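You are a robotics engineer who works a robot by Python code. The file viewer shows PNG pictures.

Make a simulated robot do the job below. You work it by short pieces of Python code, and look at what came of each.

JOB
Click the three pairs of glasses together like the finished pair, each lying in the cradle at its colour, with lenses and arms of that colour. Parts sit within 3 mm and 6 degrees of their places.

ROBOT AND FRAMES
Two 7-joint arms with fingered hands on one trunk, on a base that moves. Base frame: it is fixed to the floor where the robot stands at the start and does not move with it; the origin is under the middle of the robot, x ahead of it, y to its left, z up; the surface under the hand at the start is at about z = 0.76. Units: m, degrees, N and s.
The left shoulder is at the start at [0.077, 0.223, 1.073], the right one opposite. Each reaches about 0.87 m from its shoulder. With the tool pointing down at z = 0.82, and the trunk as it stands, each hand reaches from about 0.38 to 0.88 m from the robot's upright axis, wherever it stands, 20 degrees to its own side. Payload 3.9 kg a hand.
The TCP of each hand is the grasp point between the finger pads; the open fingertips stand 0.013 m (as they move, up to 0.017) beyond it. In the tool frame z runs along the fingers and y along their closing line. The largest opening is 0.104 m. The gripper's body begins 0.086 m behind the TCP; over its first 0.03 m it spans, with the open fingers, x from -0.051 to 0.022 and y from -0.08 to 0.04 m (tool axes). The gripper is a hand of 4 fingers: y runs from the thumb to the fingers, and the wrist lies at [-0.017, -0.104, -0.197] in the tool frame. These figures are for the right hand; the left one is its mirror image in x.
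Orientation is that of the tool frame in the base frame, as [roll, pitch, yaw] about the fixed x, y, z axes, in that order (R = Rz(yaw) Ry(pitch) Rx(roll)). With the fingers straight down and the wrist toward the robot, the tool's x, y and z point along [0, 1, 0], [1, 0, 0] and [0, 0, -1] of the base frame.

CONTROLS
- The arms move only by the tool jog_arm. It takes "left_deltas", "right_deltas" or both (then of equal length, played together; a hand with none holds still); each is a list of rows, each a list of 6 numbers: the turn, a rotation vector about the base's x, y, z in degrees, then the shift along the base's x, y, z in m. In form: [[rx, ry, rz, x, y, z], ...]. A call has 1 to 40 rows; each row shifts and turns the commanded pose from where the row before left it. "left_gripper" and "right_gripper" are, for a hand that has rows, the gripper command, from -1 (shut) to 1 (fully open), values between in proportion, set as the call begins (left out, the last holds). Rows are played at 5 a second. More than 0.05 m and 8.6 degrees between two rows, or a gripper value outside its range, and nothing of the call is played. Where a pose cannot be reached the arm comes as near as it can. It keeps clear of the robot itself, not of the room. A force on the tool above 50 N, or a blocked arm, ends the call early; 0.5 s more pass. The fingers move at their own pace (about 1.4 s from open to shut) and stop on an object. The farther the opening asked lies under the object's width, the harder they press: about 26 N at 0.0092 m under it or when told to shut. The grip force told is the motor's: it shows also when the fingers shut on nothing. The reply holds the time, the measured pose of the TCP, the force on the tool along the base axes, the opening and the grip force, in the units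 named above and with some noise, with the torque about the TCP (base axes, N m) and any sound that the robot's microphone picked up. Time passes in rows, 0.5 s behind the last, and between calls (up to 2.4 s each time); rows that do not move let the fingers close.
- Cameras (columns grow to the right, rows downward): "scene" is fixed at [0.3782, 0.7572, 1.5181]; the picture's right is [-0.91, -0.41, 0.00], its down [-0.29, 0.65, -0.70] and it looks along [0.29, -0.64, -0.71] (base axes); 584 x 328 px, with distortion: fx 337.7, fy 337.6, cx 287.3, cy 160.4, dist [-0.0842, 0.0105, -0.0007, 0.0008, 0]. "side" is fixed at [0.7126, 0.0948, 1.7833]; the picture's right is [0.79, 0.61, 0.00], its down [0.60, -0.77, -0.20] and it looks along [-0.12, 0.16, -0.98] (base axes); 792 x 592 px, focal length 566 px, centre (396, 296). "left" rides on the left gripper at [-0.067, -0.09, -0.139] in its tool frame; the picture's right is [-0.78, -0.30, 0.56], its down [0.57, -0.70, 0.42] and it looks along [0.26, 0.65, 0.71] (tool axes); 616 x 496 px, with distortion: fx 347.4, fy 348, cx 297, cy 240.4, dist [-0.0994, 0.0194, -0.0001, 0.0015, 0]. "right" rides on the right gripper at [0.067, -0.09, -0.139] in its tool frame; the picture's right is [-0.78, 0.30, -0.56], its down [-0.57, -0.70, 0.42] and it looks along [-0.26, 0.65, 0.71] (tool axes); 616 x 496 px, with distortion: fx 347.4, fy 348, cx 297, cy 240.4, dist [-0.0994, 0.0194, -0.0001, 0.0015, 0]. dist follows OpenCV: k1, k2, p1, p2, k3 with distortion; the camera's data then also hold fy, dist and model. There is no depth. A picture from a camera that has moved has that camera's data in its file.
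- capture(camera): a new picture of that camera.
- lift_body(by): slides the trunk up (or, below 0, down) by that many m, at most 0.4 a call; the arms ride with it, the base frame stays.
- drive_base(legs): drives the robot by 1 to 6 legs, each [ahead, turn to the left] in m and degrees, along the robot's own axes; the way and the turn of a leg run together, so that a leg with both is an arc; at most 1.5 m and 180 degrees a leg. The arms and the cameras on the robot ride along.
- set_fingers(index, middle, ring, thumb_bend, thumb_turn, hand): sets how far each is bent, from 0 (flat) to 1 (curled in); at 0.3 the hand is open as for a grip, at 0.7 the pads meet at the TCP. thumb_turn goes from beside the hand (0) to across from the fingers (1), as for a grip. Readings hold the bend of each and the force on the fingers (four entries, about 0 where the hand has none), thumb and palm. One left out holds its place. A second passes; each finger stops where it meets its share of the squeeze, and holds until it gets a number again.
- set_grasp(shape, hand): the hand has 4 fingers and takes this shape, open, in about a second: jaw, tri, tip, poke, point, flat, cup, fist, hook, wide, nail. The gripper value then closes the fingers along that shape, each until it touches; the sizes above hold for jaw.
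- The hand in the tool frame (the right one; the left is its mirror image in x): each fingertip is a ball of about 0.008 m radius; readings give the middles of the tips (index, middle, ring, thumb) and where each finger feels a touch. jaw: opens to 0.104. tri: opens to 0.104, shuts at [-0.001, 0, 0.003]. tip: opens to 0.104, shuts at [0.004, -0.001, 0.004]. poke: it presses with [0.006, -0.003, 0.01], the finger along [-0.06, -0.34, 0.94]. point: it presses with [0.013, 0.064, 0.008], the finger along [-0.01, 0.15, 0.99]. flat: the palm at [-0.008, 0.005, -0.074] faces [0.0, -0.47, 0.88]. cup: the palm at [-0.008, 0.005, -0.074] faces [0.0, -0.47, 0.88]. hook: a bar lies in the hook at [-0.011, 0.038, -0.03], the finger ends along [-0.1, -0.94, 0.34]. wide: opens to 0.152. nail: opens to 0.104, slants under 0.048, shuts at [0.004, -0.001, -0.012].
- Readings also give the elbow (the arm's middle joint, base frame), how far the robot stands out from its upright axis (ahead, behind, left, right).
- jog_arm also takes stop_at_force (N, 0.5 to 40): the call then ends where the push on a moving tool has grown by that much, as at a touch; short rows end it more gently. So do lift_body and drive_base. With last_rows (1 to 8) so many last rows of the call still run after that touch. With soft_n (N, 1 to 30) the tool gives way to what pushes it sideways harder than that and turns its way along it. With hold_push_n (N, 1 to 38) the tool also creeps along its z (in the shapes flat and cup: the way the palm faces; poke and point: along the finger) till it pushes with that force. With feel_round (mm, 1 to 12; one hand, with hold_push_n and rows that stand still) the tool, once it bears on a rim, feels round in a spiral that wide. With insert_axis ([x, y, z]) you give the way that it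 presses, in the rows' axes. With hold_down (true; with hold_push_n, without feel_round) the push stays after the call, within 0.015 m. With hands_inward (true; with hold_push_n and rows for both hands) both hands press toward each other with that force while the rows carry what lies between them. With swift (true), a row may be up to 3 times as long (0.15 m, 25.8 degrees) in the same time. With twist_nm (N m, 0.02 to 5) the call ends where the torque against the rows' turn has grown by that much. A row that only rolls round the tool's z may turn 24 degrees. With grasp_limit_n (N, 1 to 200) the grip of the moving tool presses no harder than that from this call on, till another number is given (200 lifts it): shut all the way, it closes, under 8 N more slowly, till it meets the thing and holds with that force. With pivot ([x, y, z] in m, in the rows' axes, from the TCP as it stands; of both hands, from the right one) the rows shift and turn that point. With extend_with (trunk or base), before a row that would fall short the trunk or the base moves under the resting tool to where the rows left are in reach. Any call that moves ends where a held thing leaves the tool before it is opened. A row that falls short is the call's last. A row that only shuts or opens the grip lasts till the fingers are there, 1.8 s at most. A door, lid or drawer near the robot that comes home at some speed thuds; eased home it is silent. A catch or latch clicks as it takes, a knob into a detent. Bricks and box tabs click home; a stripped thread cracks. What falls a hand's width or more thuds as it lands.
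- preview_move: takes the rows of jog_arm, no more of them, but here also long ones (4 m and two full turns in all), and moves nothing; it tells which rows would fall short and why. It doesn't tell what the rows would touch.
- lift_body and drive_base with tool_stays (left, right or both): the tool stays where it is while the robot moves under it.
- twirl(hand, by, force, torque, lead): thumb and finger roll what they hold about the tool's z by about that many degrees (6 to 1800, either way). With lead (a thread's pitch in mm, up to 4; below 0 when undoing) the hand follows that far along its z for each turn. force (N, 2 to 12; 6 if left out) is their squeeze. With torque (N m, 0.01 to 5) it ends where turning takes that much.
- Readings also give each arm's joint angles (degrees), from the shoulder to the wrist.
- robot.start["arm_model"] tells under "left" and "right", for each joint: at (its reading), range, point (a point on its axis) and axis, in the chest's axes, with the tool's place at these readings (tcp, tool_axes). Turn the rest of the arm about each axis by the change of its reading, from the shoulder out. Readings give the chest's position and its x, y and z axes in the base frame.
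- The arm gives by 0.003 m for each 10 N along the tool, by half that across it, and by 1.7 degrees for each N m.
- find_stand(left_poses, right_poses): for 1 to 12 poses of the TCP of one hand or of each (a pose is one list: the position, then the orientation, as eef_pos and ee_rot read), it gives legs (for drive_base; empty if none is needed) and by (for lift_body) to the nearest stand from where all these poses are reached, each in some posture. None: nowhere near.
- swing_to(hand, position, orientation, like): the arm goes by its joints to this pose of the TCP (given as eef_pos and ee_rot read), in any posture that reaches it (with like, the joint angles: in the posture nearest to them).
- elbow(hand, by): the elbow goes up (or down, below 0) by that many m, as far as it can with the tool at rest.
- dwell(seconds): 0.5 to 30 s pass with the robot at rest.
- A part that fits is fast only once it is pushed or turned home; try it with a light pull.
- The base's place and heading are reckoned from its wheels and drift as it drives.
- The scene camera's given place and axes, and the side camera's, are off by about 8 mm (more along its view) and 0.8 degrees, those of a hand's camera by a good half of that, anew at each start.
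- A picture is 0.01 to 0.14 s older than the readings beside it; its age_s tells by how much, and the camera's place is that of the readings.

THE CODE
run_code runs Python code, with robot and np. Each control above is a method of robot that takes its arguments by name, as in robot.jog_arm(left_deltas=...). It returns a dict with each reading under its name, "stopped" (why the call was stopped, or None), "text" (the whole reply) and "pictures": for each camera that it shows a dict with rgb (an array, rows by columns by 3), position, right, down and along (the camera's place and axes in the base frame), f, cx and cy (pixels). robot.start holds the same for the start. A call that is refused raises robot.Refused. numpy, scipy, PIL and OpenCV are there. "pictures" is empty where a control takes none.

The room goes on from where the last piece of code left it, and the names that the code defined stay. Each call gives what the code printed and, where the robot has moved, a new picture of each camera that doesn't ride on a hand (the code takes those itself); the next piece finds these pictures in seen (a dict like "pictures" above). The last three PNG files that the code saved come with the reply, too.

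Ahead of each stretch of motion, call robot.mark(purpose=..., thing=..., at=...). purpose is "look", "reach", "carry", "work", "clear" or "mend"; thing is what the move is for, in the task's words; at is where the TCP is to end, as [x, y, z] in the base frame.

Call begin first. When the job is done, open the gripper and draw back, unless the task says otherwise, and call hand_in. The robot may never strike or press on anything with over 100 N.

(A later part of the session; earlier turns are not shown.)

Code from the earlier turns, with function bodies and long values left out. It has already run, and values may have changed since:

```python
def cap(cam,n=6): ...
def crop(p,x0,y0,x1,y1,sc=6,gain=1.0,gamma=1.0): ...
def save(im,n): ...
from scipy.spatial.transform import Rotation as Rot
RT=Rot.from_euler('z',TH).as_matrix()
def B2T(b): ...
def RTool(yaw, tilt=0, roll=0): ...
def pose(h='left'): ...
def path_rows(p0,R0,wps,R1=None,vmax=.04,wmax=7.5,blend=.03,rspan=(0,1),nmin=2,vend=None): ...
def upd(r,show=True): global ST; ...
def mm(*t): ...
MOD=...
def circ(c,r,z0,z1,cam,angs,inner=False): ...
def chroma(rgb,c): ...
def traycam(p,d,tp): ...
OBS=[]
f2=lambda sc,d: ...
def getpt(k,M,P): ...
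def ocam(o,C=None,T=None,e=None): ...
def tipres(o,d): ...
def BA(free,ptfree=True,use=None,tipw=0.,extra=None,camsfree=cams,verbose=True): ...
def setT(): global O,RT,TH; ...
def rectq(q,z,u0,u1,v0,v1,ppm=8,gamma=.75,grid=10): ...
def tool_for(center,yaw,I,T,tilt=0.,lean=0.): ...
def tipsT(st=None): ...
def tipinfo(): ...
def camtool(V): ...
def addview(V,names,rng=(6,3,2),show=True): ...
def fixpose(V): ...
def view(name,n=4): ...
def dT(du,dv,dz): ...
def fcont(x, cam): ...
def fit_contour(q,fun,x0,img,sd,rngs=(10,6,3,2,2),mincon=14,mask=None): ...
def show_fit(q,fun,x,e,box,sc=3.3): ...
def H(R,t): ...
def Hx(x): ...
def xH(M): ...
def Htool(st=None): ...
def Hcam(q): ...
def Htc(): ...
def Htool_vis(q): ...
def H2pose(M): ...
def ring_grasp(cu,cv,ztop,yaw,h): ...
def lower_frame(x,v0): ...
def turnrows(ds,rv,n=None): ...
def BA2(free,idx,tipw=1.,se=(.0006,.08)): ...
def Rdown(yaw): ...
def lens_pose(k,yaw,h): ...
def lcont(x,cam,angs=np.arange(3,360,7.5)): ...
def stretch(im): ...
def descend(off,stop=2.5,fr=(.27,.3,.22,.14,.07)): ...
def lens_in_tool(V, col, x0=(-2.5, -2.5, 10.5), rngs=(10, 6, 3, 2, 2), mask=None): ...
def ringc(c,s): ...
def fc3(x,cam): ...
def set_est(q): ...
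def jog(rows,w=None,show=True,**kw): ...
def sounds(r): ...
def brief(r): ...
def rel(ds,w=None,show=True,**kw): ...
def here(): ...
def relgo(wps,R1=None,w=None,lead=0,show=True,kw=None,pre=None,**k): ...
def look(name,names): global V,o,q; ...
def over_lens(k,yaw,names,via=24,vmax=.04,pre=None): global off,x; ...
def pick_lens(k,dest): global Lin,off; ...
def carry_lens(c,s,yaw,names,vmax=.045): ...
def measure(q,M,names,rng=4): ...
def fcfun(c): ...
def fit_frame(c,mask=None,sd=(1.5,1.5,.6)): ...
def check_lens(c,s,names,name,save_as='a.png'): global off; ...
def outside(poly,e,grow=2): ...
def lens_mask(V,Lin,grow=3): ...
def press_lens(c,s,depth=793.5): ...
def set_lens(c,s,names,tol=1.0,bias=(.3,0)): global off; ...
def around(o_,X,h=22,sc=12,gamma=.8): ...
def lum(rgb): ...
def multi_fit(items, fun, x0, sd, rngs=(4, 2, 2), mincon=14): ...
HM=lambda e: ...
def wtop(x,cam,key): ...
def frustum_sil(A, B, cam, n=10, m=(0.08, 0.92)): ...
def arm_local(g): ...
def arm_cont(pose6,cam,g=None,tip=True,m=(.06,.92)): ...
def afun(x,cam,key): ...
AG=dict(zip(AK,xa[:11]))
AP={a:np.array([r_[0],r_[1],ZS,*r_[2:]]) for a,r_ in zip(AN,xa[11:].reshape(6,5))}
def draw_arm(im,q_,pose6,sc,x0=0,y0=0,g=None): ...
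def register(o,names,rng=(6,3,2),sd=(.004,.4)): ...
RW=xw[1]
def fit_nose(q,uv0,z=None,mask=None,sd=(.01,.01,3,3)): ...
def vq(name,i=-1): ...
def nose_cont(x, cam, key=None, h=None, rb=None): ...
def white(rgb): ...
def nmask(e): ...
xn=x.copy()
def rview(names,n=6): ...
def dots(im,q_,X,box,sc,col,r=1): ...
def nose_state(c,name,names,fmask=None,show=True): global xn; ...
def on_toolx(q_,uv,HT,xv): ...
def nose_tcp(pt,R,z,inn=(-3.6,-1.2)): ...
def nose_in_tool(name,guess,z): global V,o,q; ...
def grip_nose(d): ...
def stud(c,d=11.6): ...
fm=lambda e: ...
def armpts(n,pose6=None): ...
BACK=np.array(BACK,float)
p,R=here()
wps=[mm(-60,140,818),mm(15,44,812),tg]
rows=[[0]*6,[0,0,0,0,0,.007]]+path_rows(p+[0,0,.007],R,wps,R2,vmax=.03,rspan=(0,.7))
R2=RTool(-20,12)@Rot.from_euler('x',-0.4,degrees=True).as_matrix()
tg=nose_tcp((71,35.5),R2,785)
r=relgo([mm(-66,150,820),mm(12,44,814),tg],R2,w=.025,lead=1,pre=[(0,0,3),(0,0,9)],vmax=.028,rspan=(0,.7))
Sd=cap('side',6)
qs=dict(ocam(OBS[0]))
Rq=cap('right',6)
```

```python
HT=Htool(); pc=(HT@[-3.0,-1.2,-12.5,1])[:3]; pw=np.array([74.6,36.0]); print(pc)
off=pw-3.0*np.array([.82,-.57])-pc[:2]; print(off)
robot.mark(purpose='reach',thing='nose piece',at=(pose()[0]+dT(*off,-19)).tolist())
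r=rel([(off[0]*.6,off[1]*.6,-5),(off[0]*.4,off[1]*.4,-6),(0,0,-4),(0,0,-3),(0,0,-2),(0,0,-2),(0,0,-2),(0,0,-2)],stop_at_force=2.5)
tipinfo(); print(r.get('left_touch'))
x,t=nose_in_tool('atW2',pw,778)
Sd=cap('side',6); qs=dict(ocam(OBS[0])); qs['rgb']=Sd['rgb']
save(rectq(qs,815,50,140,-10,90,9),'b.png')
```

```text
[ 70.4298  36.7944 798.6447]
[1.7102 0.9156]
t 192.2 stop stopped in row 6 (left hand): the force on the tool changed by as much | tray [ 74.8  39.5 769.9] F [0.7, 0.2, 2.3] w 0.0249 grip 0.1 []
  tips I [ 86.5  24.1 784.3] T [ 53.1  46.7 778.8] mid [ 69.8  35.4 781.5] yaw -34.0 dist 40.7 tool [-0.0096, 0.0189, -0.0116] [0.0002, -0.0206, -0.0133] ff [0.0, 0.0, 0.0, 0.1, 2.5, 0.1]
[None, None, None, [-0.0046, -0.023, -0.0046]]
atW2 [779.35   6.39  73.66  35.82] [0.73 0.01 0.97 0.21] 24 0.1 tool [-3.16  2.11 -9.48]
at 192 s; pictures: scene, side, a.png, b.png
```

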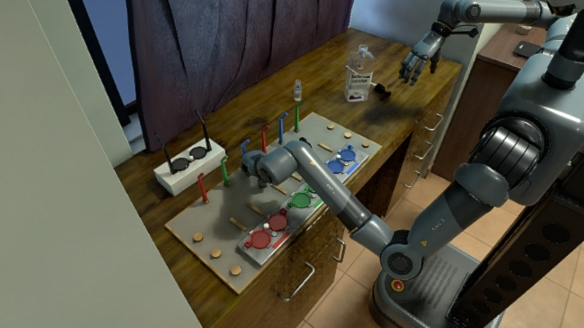

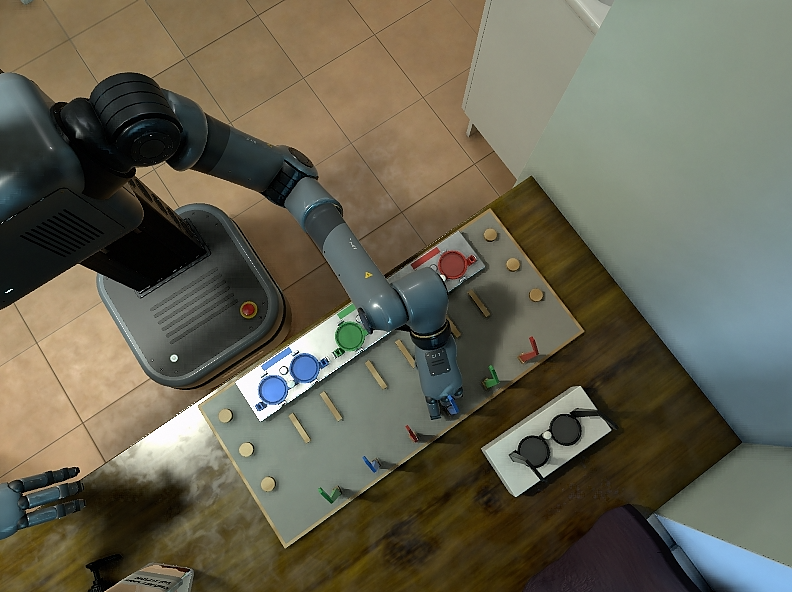

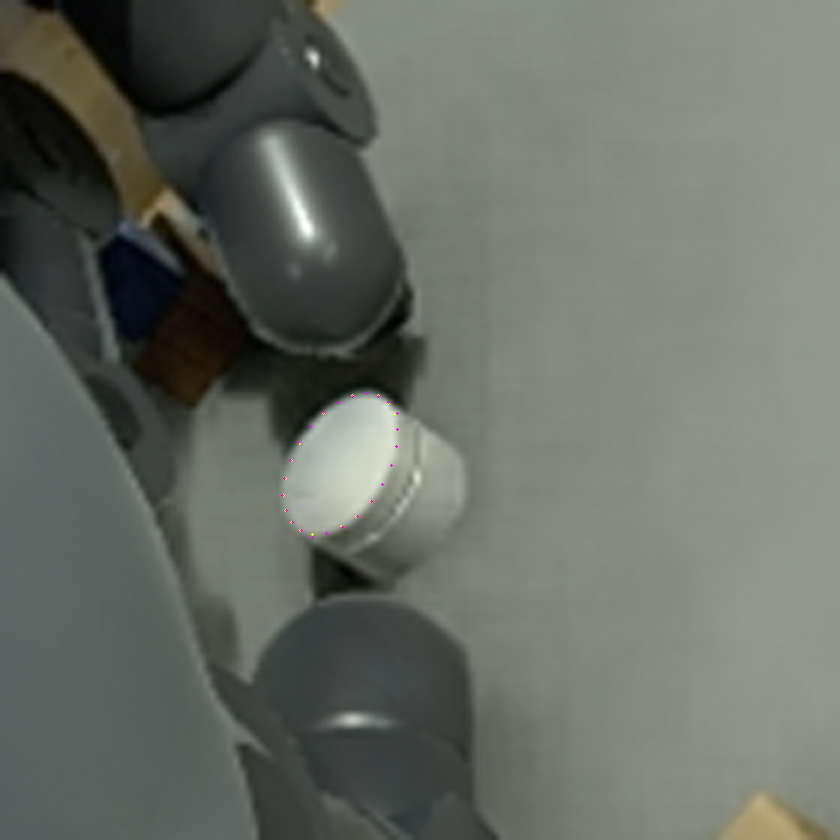

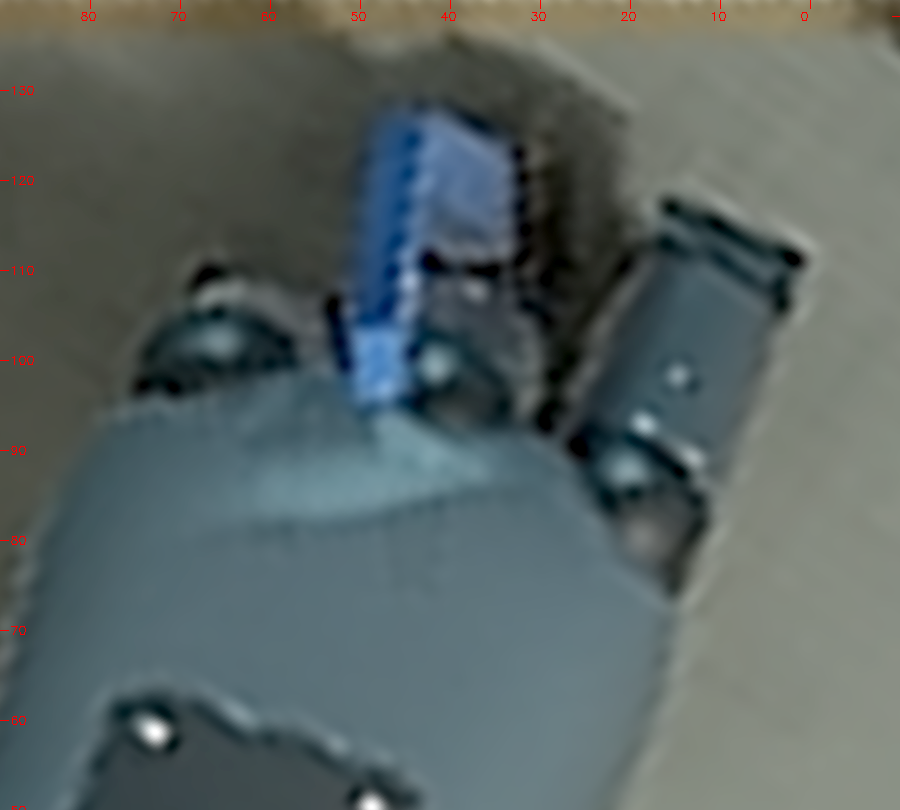

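```python
robot.mark(purpose='reach',thing='nose piece',at=(pose()[0]+dT(1,1,-1.5)).tolist())
r=rel([(1,1,-1),(0,0,-.7),(0,0,0),(0,0,0),(0,0,0)],w=0,grasp_limit_n=6,hold_push_n=3); tipinfo(); print(r.get('left_touch'))
V=view('gripW2'); o=dict(p=V,cam='left',ep=1,e=np.zeros(6)); q=ocam(o)
HT=Htool(); p0=(HT@[-3,-1,-11.5,1])[:3]
x,s_,e,m=fit_contour(q,nose_cont,[*p0,0,0],white(q['rgb']),(3,3,1.5,6,6),rngs=(5,3,2,2),mincon=10,mask=nmask); print(np.round(x,2),np.round(s_,2),len(e),m,(np.linalg.inv(HT)@[*x[:3],1])[:3])
save(show_fit(q,nose_cont,x,e,np.array([240,235,350,345]),8),'a.png')
```

```text
t 193.7 stop  | tray [ 76.3  40.9 767.3] F [0.8, -0.3, 2.6] w 0.0068 grip 6.5 []
  tips I [ 79.1  31.2 778.9] T [ 60.   45.7 777.7] mid [ 69.5  38.5 778.3] yaw -37.1 dist 24.0 tool [-0.0073, 0.0082, -0.0108] [-0.0001, -0.0145, -0.0136] ff [4.7, 0.1, 0.0, 0.0, 5.7, 0.0]
[[-0.0029, 0.0033, -0.0074], None, None, [0.0, -0.0107, -0.007]]
[ 73.75  42.39 776.75   2.67  -0.38] [0.98 0.21 0.75 1.28 1.34] 27 0.11064218367637045 [ 1.2703 -0.9049 -9.7608]
at 194 s; pictures: scene, side, a.png
```

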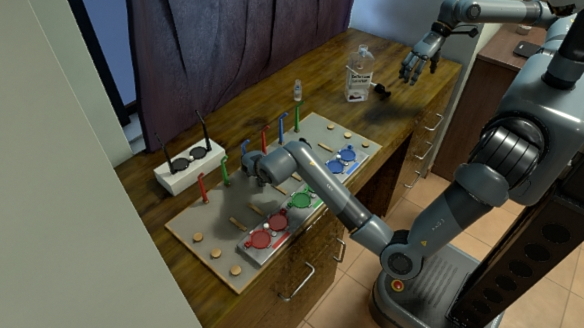

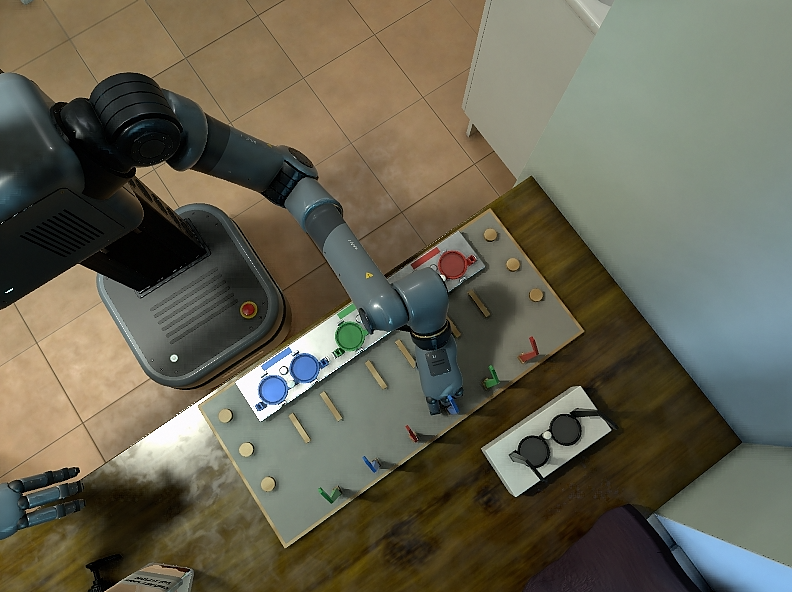

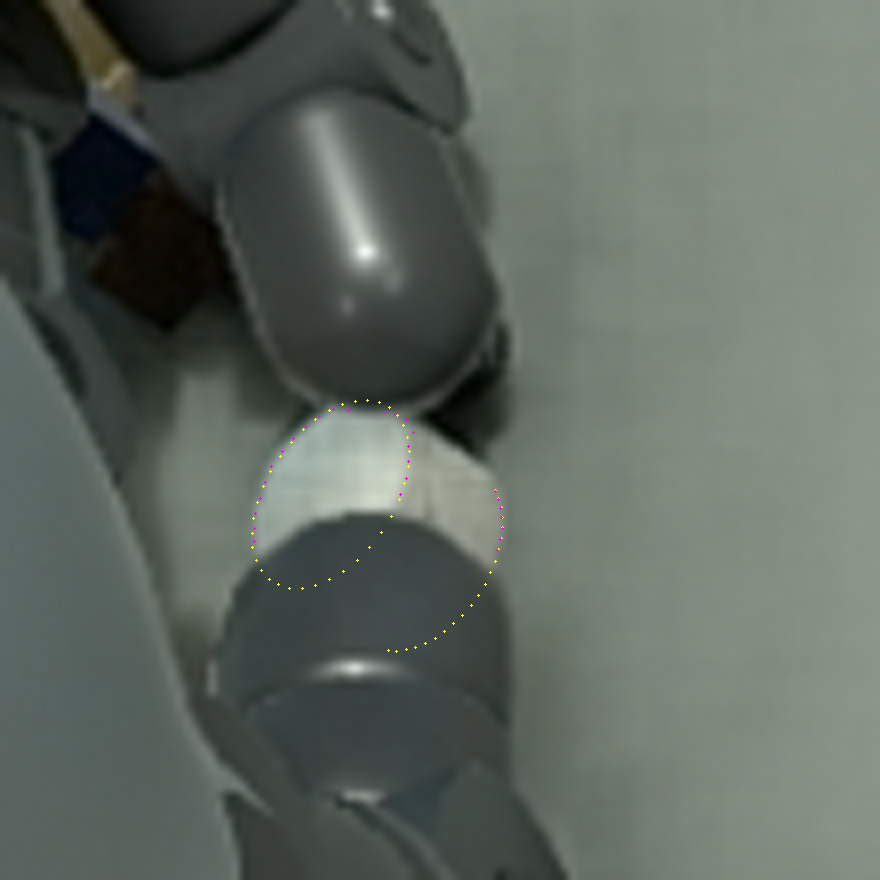

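```python
tg=nose_tcp(stud('G'),R2,803,(1,-1))
robot.mark(purpose='carry',thing='nose piece',at=tg.tolist())
r=rel([(0,0,4),(-2,0,5)]); tipinfo(); print(r.get('left_touch'))
V=view('liftW2'); o=dict(p=V,cam='left',ep=1,e=np.zeros(6)); q=ocam(o)
HT=Htool(); p0=(HT@[1,-1,-10.5,1])[:3]
x,s_,e,m=fit_contour(q,nose_cont,[*p0,0,0],white(q['rgb']),(3,3,1.5,8,8),rngs=(5,3,2,2),mincon=10,mask=nmask); print(np.round(x,2),np.round(s_,2),len(e),m,(np.linalg.inv(HT)@[*x[:3],1])[:3])
save(show_fit(q,nose_cont,x,e,np.array([240,235,350,345]),8),'a.png')
Rq=cap('right',6); save(crop(Rq,335,65,395,125,14,gamma=.7),'c.png')
```

```text
t 194.6 stop  | tray [ 74.1  41.4 775.6] F [-1.0, -0.7, 0.3] w 0.0054 grip 6.0 []
  tips I [ 75.3  31.2 787.8] T [ 58.1  46.1 785.2] mid [ 66.7  38.6 786.5] yaw -40.8 dist 22.9 tool [-0.0083, 0.007, -0.0117] [-0.0001, -0.0144, -0.0128] ff [4.6, 0.1, 0.0, 0.0, 4.4, 0.0]
[[-0.0031, 0.0021, -0.0067], None, None, [0.001, -0.0089, -0.0074]]
[ 70.38  43.27 784.88  -1.44  -4.41] [1.13 0.26 0.88 1.41 1.86] 28 0.16583585751712207 [ 1.2352 -2.1813 -9.8609]
at 195 s; pictures: scene, side, a.png, c.png
```

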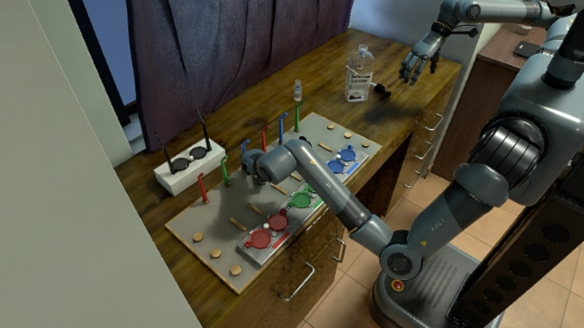

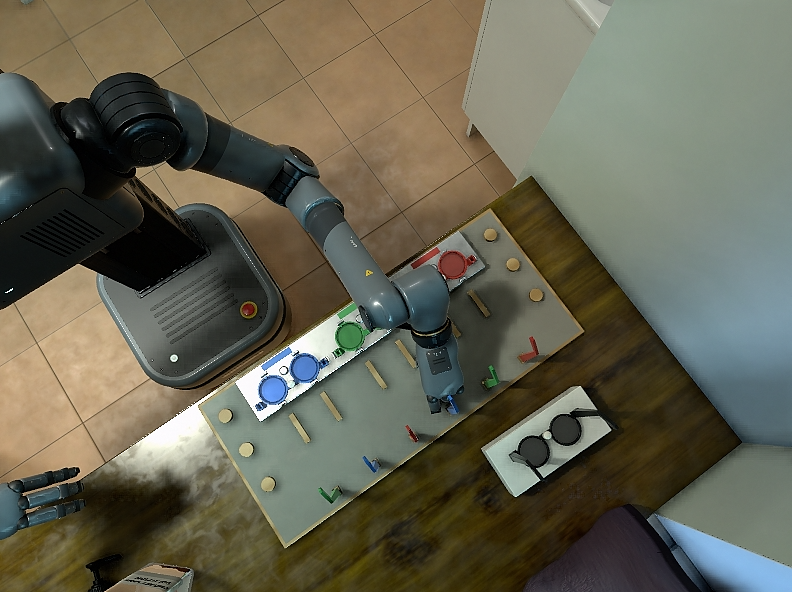

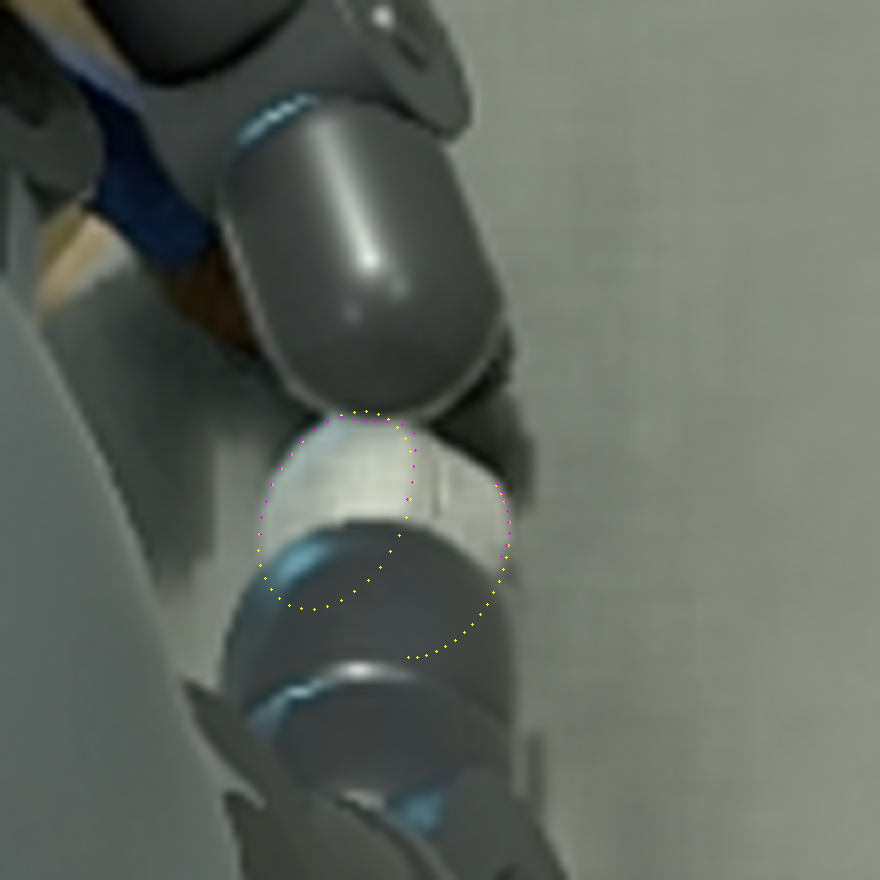

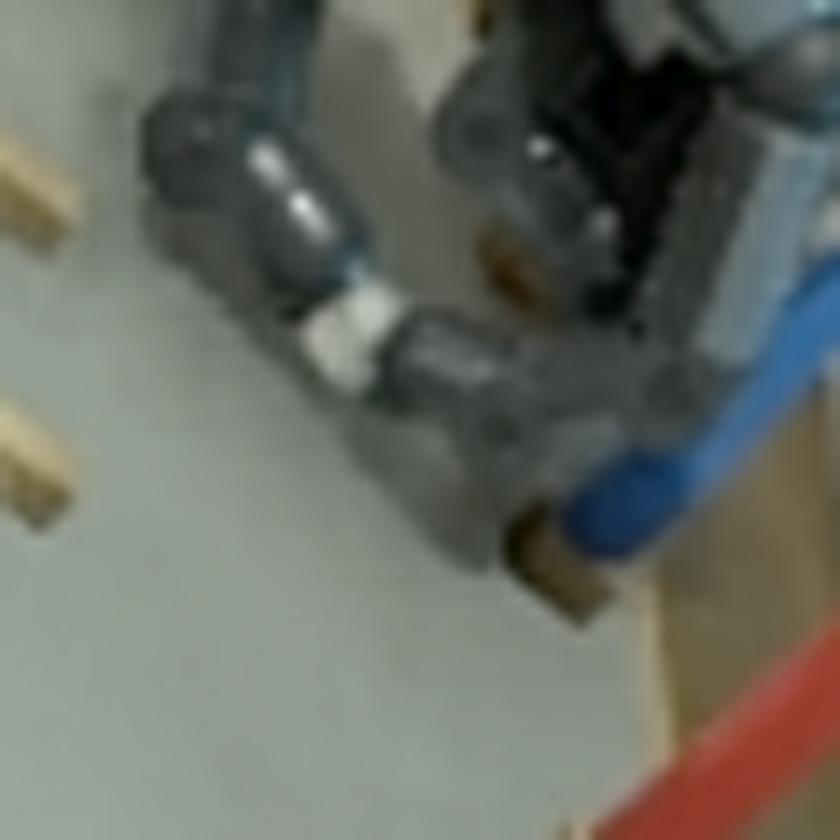

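```python
for i in range(3):
    r_=robot.capture(camera='left')
    print({k:r_[k] for k in r_ if k in('time','left_gripper_width','left_fingertips','left_touch','left_finger forces')}, r_['text'][:100])
V2=cap('left',4)
save(np.hstack([crop(q,255,265,325,335,8,gamma=.75),crop(V2,255,265,325,335,8,gamma=.75)]),'a.png')
```

```text
{} taken
{} taken
{} taken
at 195 s; pictures: a.png
```

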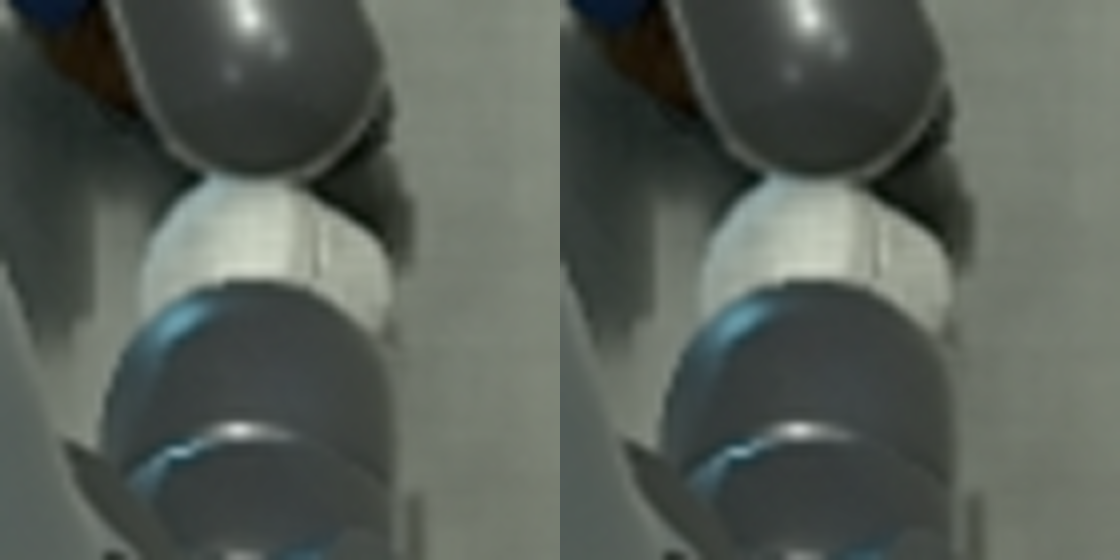

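```python
r=upd(robot.dwell(seconds=1.0)); tipinfo(); print(r.get('left_touch'))
V2=cap('left',4)
save(np.hstack([crop(q,255,265,325,335,8,gamma=.75),crop(V2,255,265,325,335,8,gamma=.75)]),'a.png')
```

```text
t 195.6 stop  | tray [ 74.2  41.2 775.5] F [-0.2, 0.9, 0.0] w 0.0054 grip 5.9 []
  tips I [ 75.4  31.  787.7] T [ 58.2  45.9 785.1] mid [ 66.8  38.5 786.4] yaw -40.9 dist 22.9 tool [-0.0083, 0.007, -0.0117] [-0.0001, -0.0144, -0.0128] ff [4.4, 0.0, 0.0, 0.0, 4.5, 0.0]
[[-0.0029, 0.0024, -0.0074], None, None, [0.0008, -0.0085, -0.0083]]
at 196 s; pictures: scene, side, a.png
```

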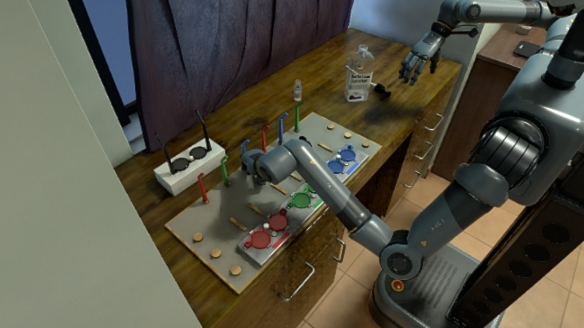

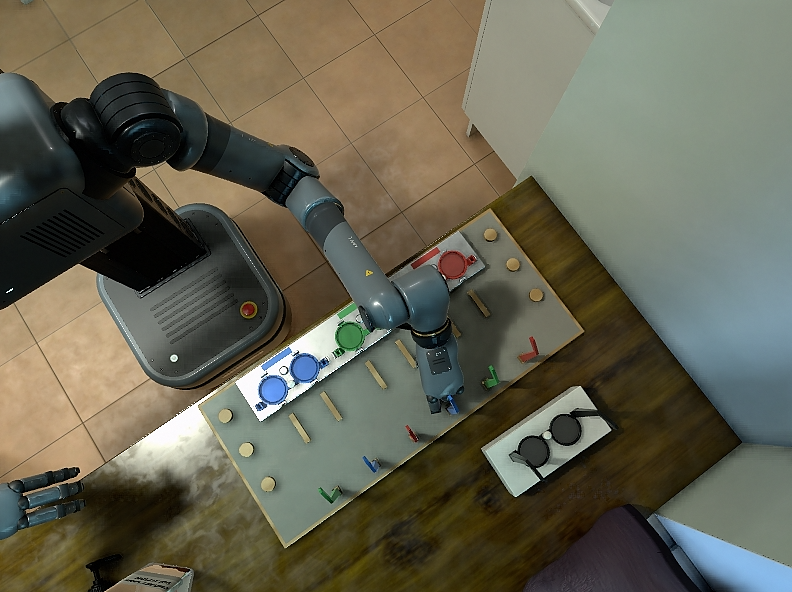

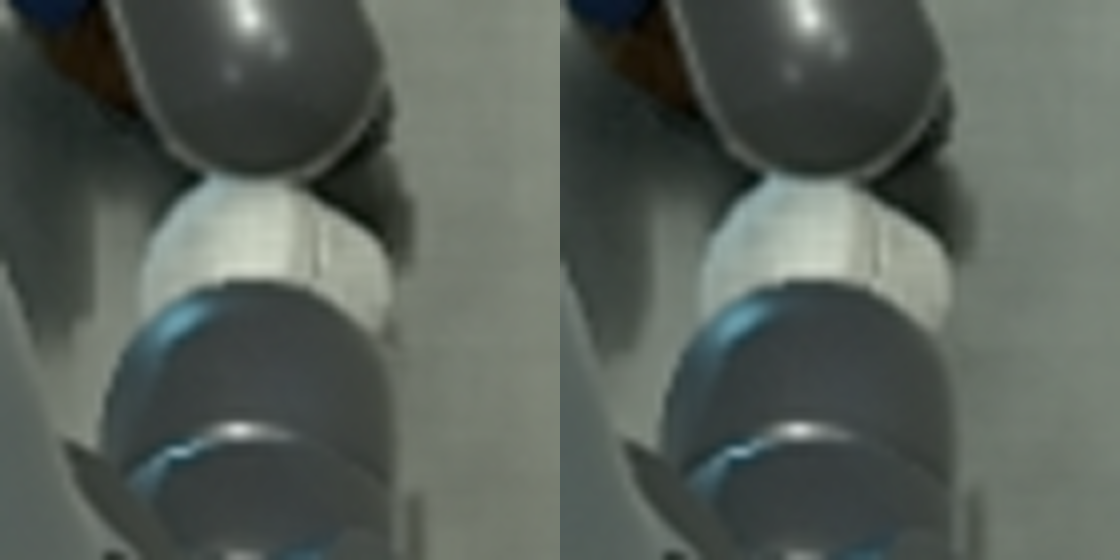

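```python
NIN=np.array([1.2,-2.0,-9.9])
p,R=here(); tg=mm(*stud('G'),813)-R@NIN/1000
robot.mark(purpose='carry',thing='nose piece',at=tg.tolist())
r=relgo([mm(35,36,803),mm(-50,6,814),tg],vmax=.02); tipinfo(); print(r.get('left_touch'))
def nmask(e): return (np.hypot(e[:,0]-285.5,e[:,1]-318.5)>20.5)&(np.hypot(e[:,0]-286,e[:,1]-269)>17.5)
bot=nose_state('G','overSG',['sG','cG','sB','cB'],fmask=fm)
save(show_fit(q,fcfun('G'),[MOD['cGu'],MOD['cGv'],MOD['cGa']],np.zeros((0,2)),np.array([220,220,450,450]),4),'b.png')
Rq=cap('right',6); save(crop(Rq,265,30,335,100,12,gamma=.7),'c.png')
```

```text
t 198.2 stop  | tray [-72.   -0.8 804.4] F [0.1, -0.2, 0.2] w 0.0053 grip 6.0 []
  miss [2.3 0.6 0.8] rows 12 joints [-15.7, 24.4, 13.0, 138.1, 38.8, -74.3, -12.2]
  tips I [-70.9 -11.  816.6] T [-88.1   3.9 814. ] mid [-79.5  -3.5 815.3] yaw -41.0 dist 22.9 tool [-0.0083, 0.007, -0.0117] [-0.0001, -0.0144, -0.0128] ff [4.5, 0.0, 0.0, 0.0, 4.5, 0.0]
[[-0.003, 0.0017, -0.0059], None, None, [0.0008, -0.009, -0.0076]]
view overSG e [ 0.4 -0.9 -0.3] [-0.02  0.08 -0.08] TCP shift [-0.26 -1.1   0.15] {'sG': 24, 'cG': 26, 'sB': 13, 'cB': 26}
frame G [-89.37   0.19   0.97] [0.09 0.08 0.18] 26 0.1
nose [-75.92  -0.15 813.9   -1.12  -4.86] [0.71 0.19 0.55 1.4  2.03] 28 0.23 tool [ 1.15 -2.05 -9.92] bottom [-75.15  -0.33 804.83] off [ 2.63 -0.72]
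at 198 s; pictures: scene, side, a.png, b.png, c.png
```

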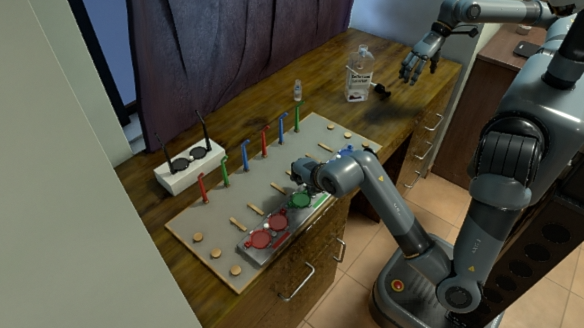

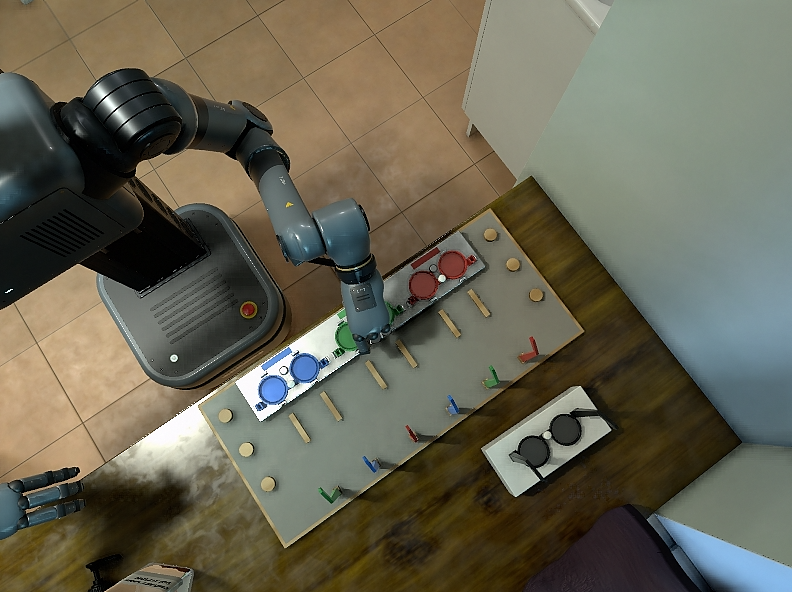

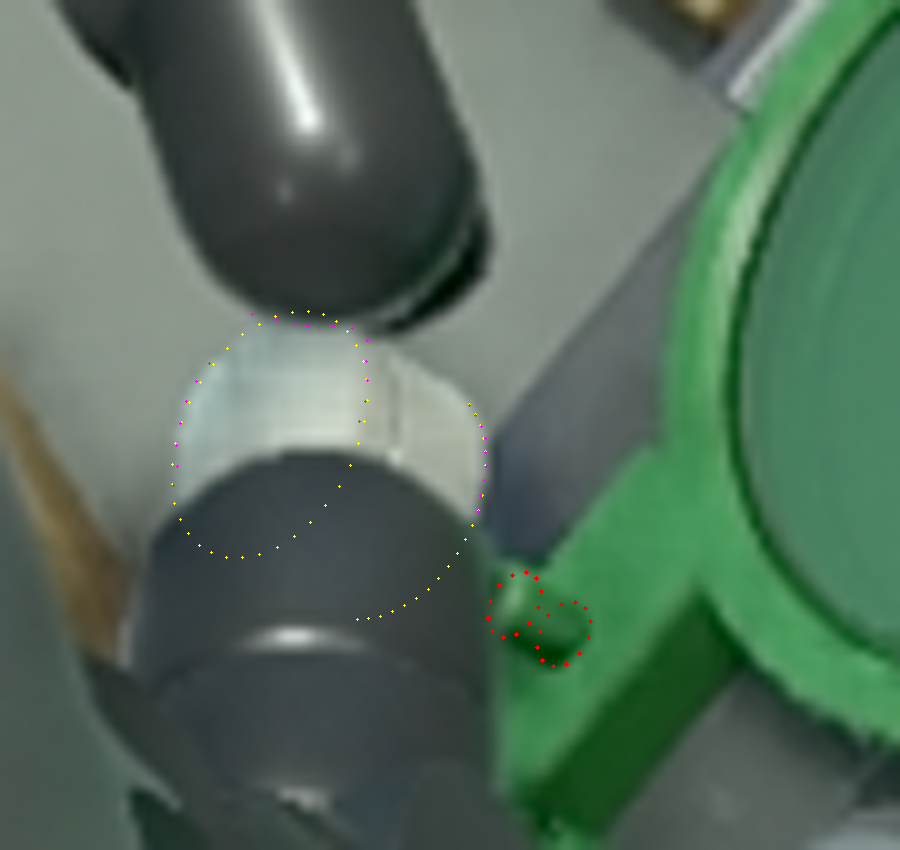

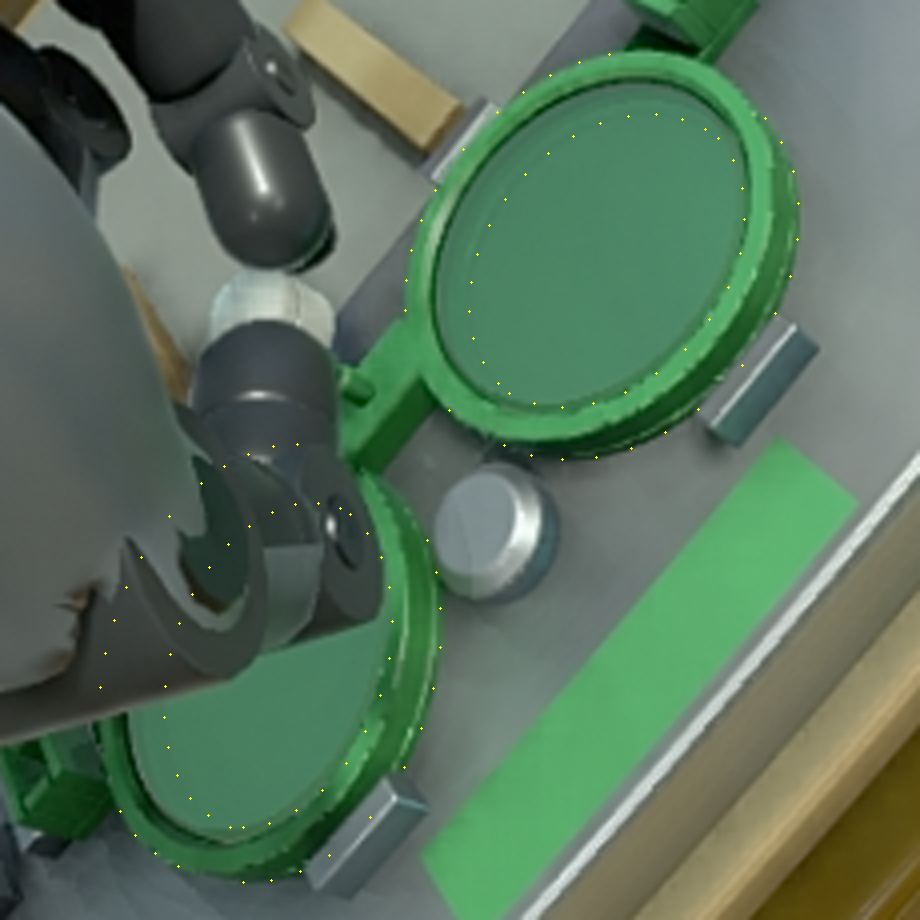

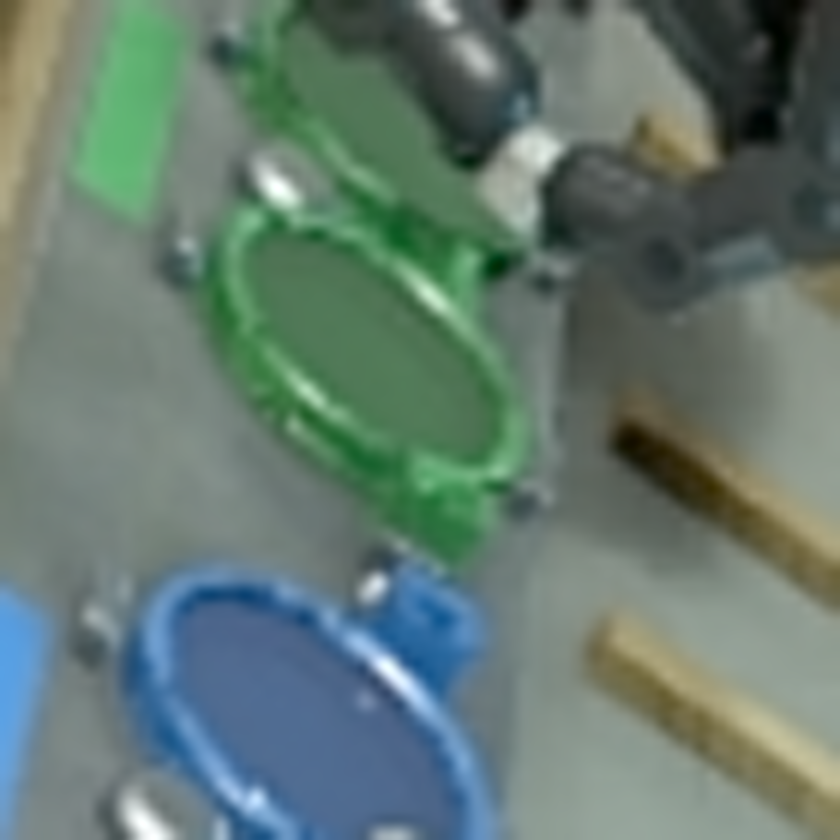

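```python
def nmask(e): return (np.hypot(e[:,0]-285.5,e[:,1]-318.5)>20.5)&(np.hypot(e[:,0]-286,e[:,1]-271)>19)
def nose_cont2(x,cam,key):
    X,Tn,N,sg=nose_cont(x,cam)
    Rn=Rot.from_euler('xy',x[3:5],degrees=True).as_matrix(); c=np.array(x[:3]); ax=Rn[:,2]; s=np.cross(ax,cam-c); s/=np.linalg.norm(s)
    t=np.linspace(.2,.8,5)[:,None]; Xs=np.vstack([c+RW*s-t*9.1*ax,c-RW*s-t*9.1*ax]); Ns=np.vstack([np.tile(s,(5,1)),np.tile(-s,(5,1))])
    X,Tn,N=np.vstack([X,Xs]),np.vstack([Tn,np.tile(ax,(10,1))]),np.vstack([N,Ns])
    if key=='r': X,Tn,N=X[36:],Tn[36:],N[36:]
    return X,Tn,N,np.ones(len(X))
qr,o2=rview(['sB','cB','sG','cG'])
xg,s_,e,m=fit_contour(qr,fcfun('G'),[MOD['cGu'],MOD['cGv'],MOD['cGa']],chroma(qr['rgb'],'G'),(2,2,.1),rngs=(2,2,2),mask=lambda e:e[:,1]>47); print('G in right',xg,s_,len(e),m)
for items in ([(q,white(q['rgb']),nmask,'l')],[(q,white(q['rgb']),nmask,'l'),(qr,white(qr['rgb']),lambda e:e[:,0]<308.5,'r')]):
    x,s_,es,m=multi_fit(items,nose_cont2,[*xn[:3],0,0],(3,3,1.2,8,8),rngs=(3,2,2),mincon=10)
    bot=x[:3]-Rot.from_euler('xy',x[3:5],degrees=True).as_matrix()[:,2]*9.1
    print(np.round(x,2),np.round(s_,2),[len(e) for e in es],round(m,2),'bottom',np.round(bot,2),'off',np.round(bot[:2]-stud('G'),2))
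save(show_fit(q,lambda x,c:nose_cont2(x,c,'l'),x,es[0],np.array([260,270,320,330]),14),'a.png')
box=np.array([290,30,325,65]); im=show_fit(qr,lambda x,c:nose_cont2(x,c,'l'),x,es[1],box,24)
for z_ in (791.9,796.9): dots(im,qr,circ(stud('G'),1.8,z_,z_,q['position'],np.arange(0,360,30))[0],box,24,(255,0,0),2)
save(im,'b.png')
```

```text
G in right [-89.0543   0.0206   0.9907] [0.2861 0.5244 0.0997] 20 0.21367166530670173
[-75.54  -0.67 814.08   1.99  -1.38] [0.92 0.25 0.72 1.6  1.72] [24] 0.12 bottom [-75.32  -0.36 804.98] off [ 2.45 -0.75]
[-75.43  -0.68 813.98   2.48  -0.83] [0.3  0.19 0.24 1.51 1.63] [23, 21] 0.13 bottom [-75.3   -0.29 804.89] off [ 2.48 -0.68]
at 198 s; pictures: a.png, b.png
```

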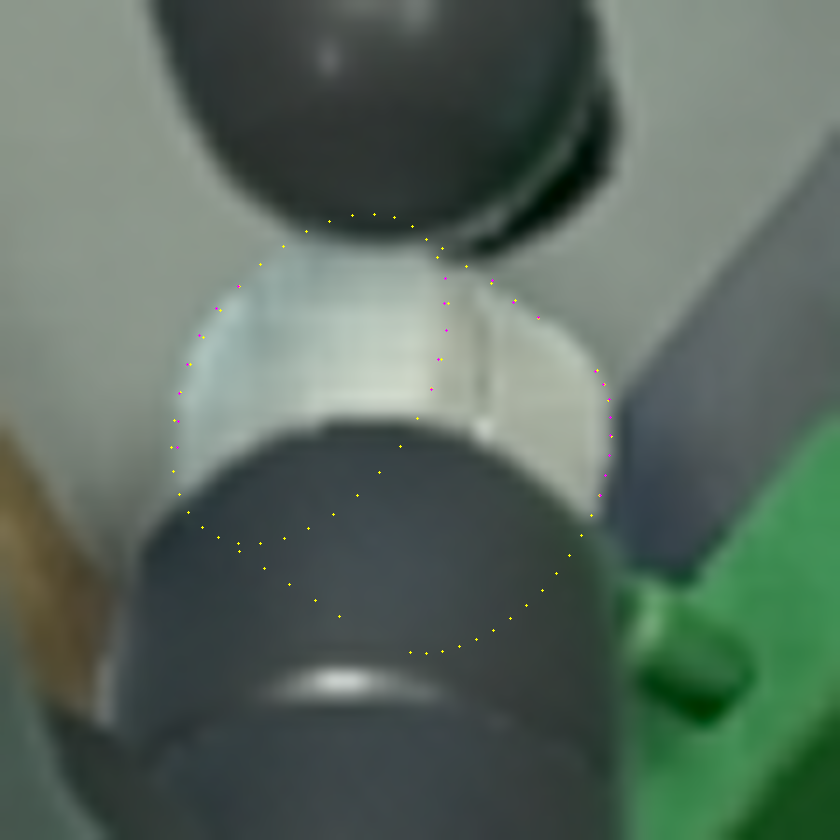

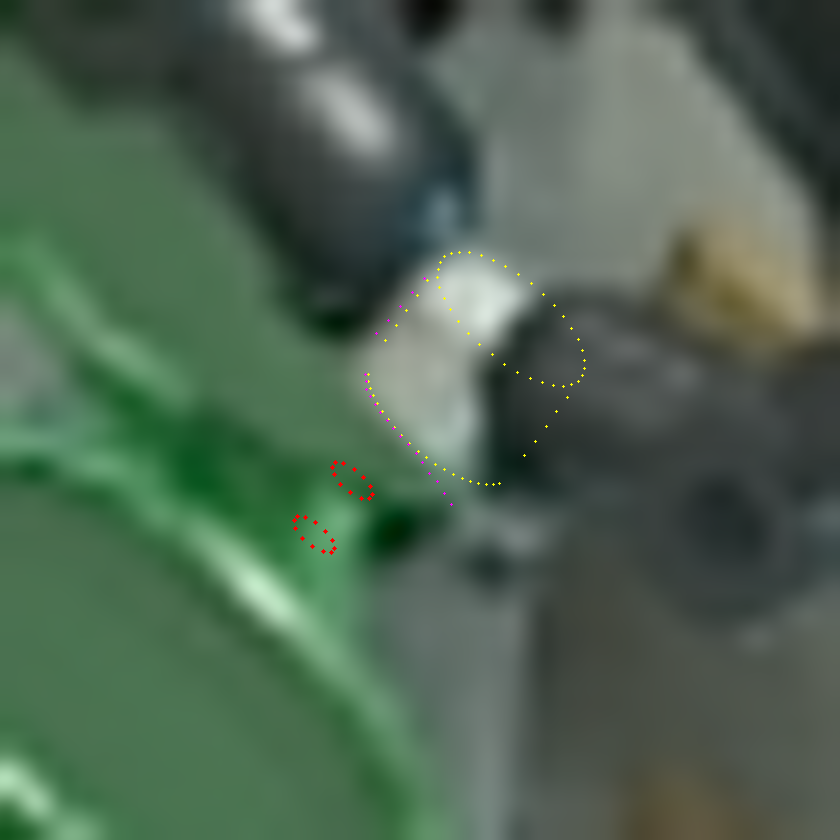

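```python
NIN=(np.linalg.inv(Htool_vis(q))@[*x[:3],1])[:3]; print(NIN)
off=bot[:2]-stud('G')
robot.mark(purpose='carry',thing='nose piece',at=(pose()[0]+dT(-off[0],-off[1],-13)).tolist())
r=rel([(-off[0]*.65,-off[1]*.65,-3),(-off[0]*.35,-off[1]*.35,-2.5)])
bot=nose_state('G','overSG2',['sG','cG','sB','cB'],fmask=fm)
```

```text
[ 0.8219 -1.4    -9.8962]
t 199.1 stop  | tray [-75.9  -3.5 797.9] F [0.1, 0.2, -0.2] w 0.0053 grip 5.9 []
view overSG2 e [-1.5  1.3  0. ] [ 0.07 -0.   -0.03] TCP shift [0.25 1.8  0.42] {'sG': 24, 'cG': 21, 'sB': 14, 'cB': 25}
frame G [-89.38   0.13   1.25] [0.14 0.08 0.25] 22 0.15
nose [-78.9   -0.29 807.71   1.63  -0.92] [0.72 0.23 0.55 1.63 1.7 ] 22 0.08 tool [ 0.93 -1.54 -9.88] bottom [-78.76  -0.03 798.62] off [-0.98 -0.41]
at 199 s; pictures: scene, side, a.png
```

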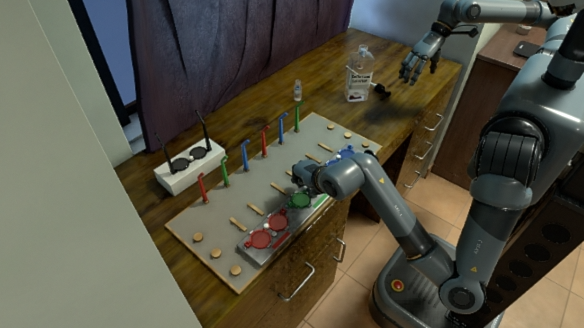

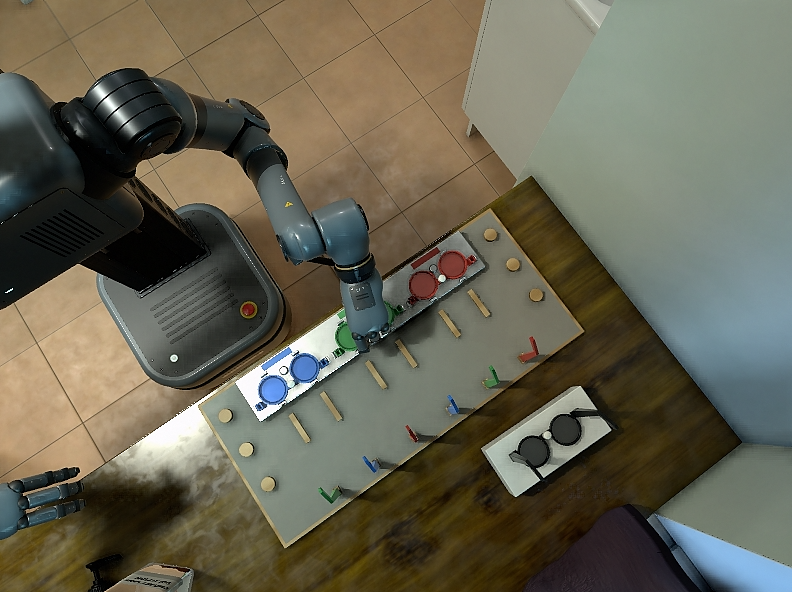

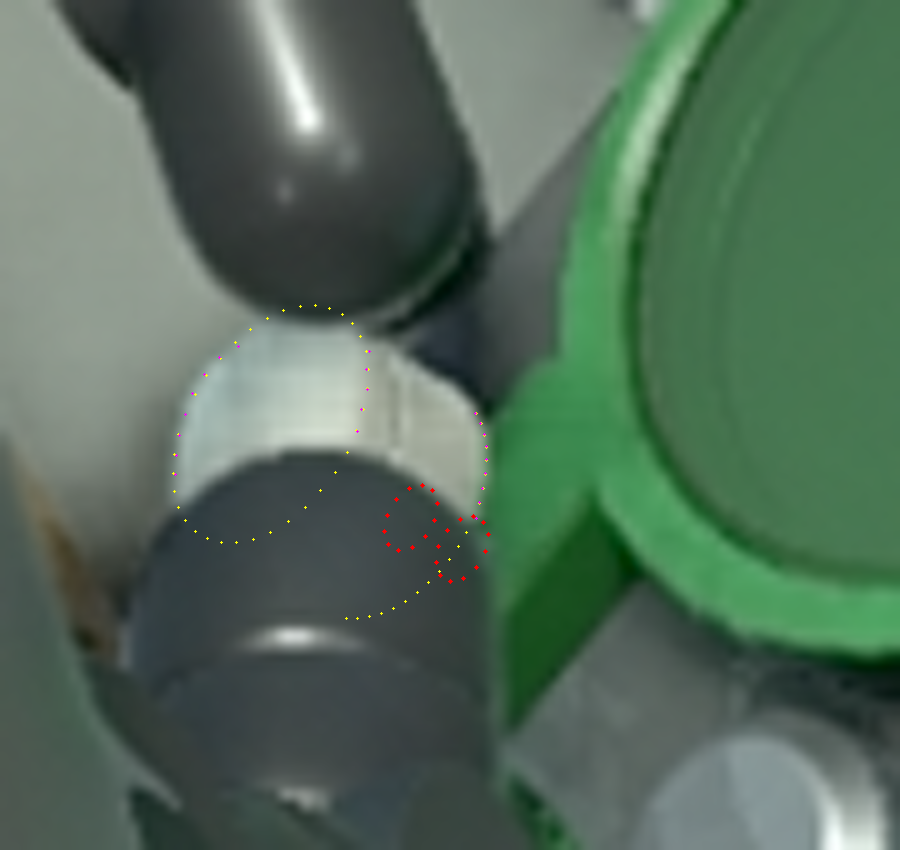

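```python
robot.mark(purpose='work',thing='nose piece',at=(pose()[0]+dT(.8,.3,-7.5)).tolist())
r=rel([(.7,.2,-.8),(0,0,-1.5),(0,0,-1.5),(0,0,-1.5),(0,0,-1.5),(0,0,-1.5),(0,0,-1.5),(0,0,-1.5)],stop_at_force=4.5)
tipinfo(); print(r.get('left_touch'))
bot=nose_state('G','onSG',['sG','cG','sB','cB'],fmask=fm)
Rq=cap('right',6); save(crop(Rq,265,30,335,100,12,gamma=.7),'c.png')
```

```text
t 201.5 stop stopped in row 8 (left hand): the force on the tool changed by as much | tray [-75.9  -1.3 790.2] F [-0.8, -0.4, 3.1] w 0.0036 grip 6.2 ['heard: snap']
  tips I [-74.5 -11.  801.4] T [-92.    3.3 799.6] mid [-83.3  -3.8 800.5] yaw -39.4 dist 22.7 tool [-0.0079, 0.0068, -0.0107] [-0.0003, -0.0145, -0.0127] ff [6.5, 0.0, 0.0, 0.0, 6.0, 0.0]
[[-0.0027, 0.0031, -0.0062], None, None, [0.0023, -0.0077, -0.0062]]
view onSG e [ 0.5 -0.5  0.5] [ 0.02 -0.02 -0.03] TCP shift [ 0.44 -0.71 -0.29] {'sG': 24, 'cG': 20, 'sB': 15, 'cB': 24}
frame G [-89.18   0.35   0.97] [0.15 0.09 0.27] 18 0.16
nose [-80.27  -0.35 799.36   0.98  -1.8 ] [0.83 0.31 0.63 2.39 2.59] 11 0.27 tool [  0.64  -3.1  -10.27] bottom [-79.99  -0.19 790.26] off [-2.41 -0.74]
at 201 s; pictures: scene, side, a.png, c.png
```

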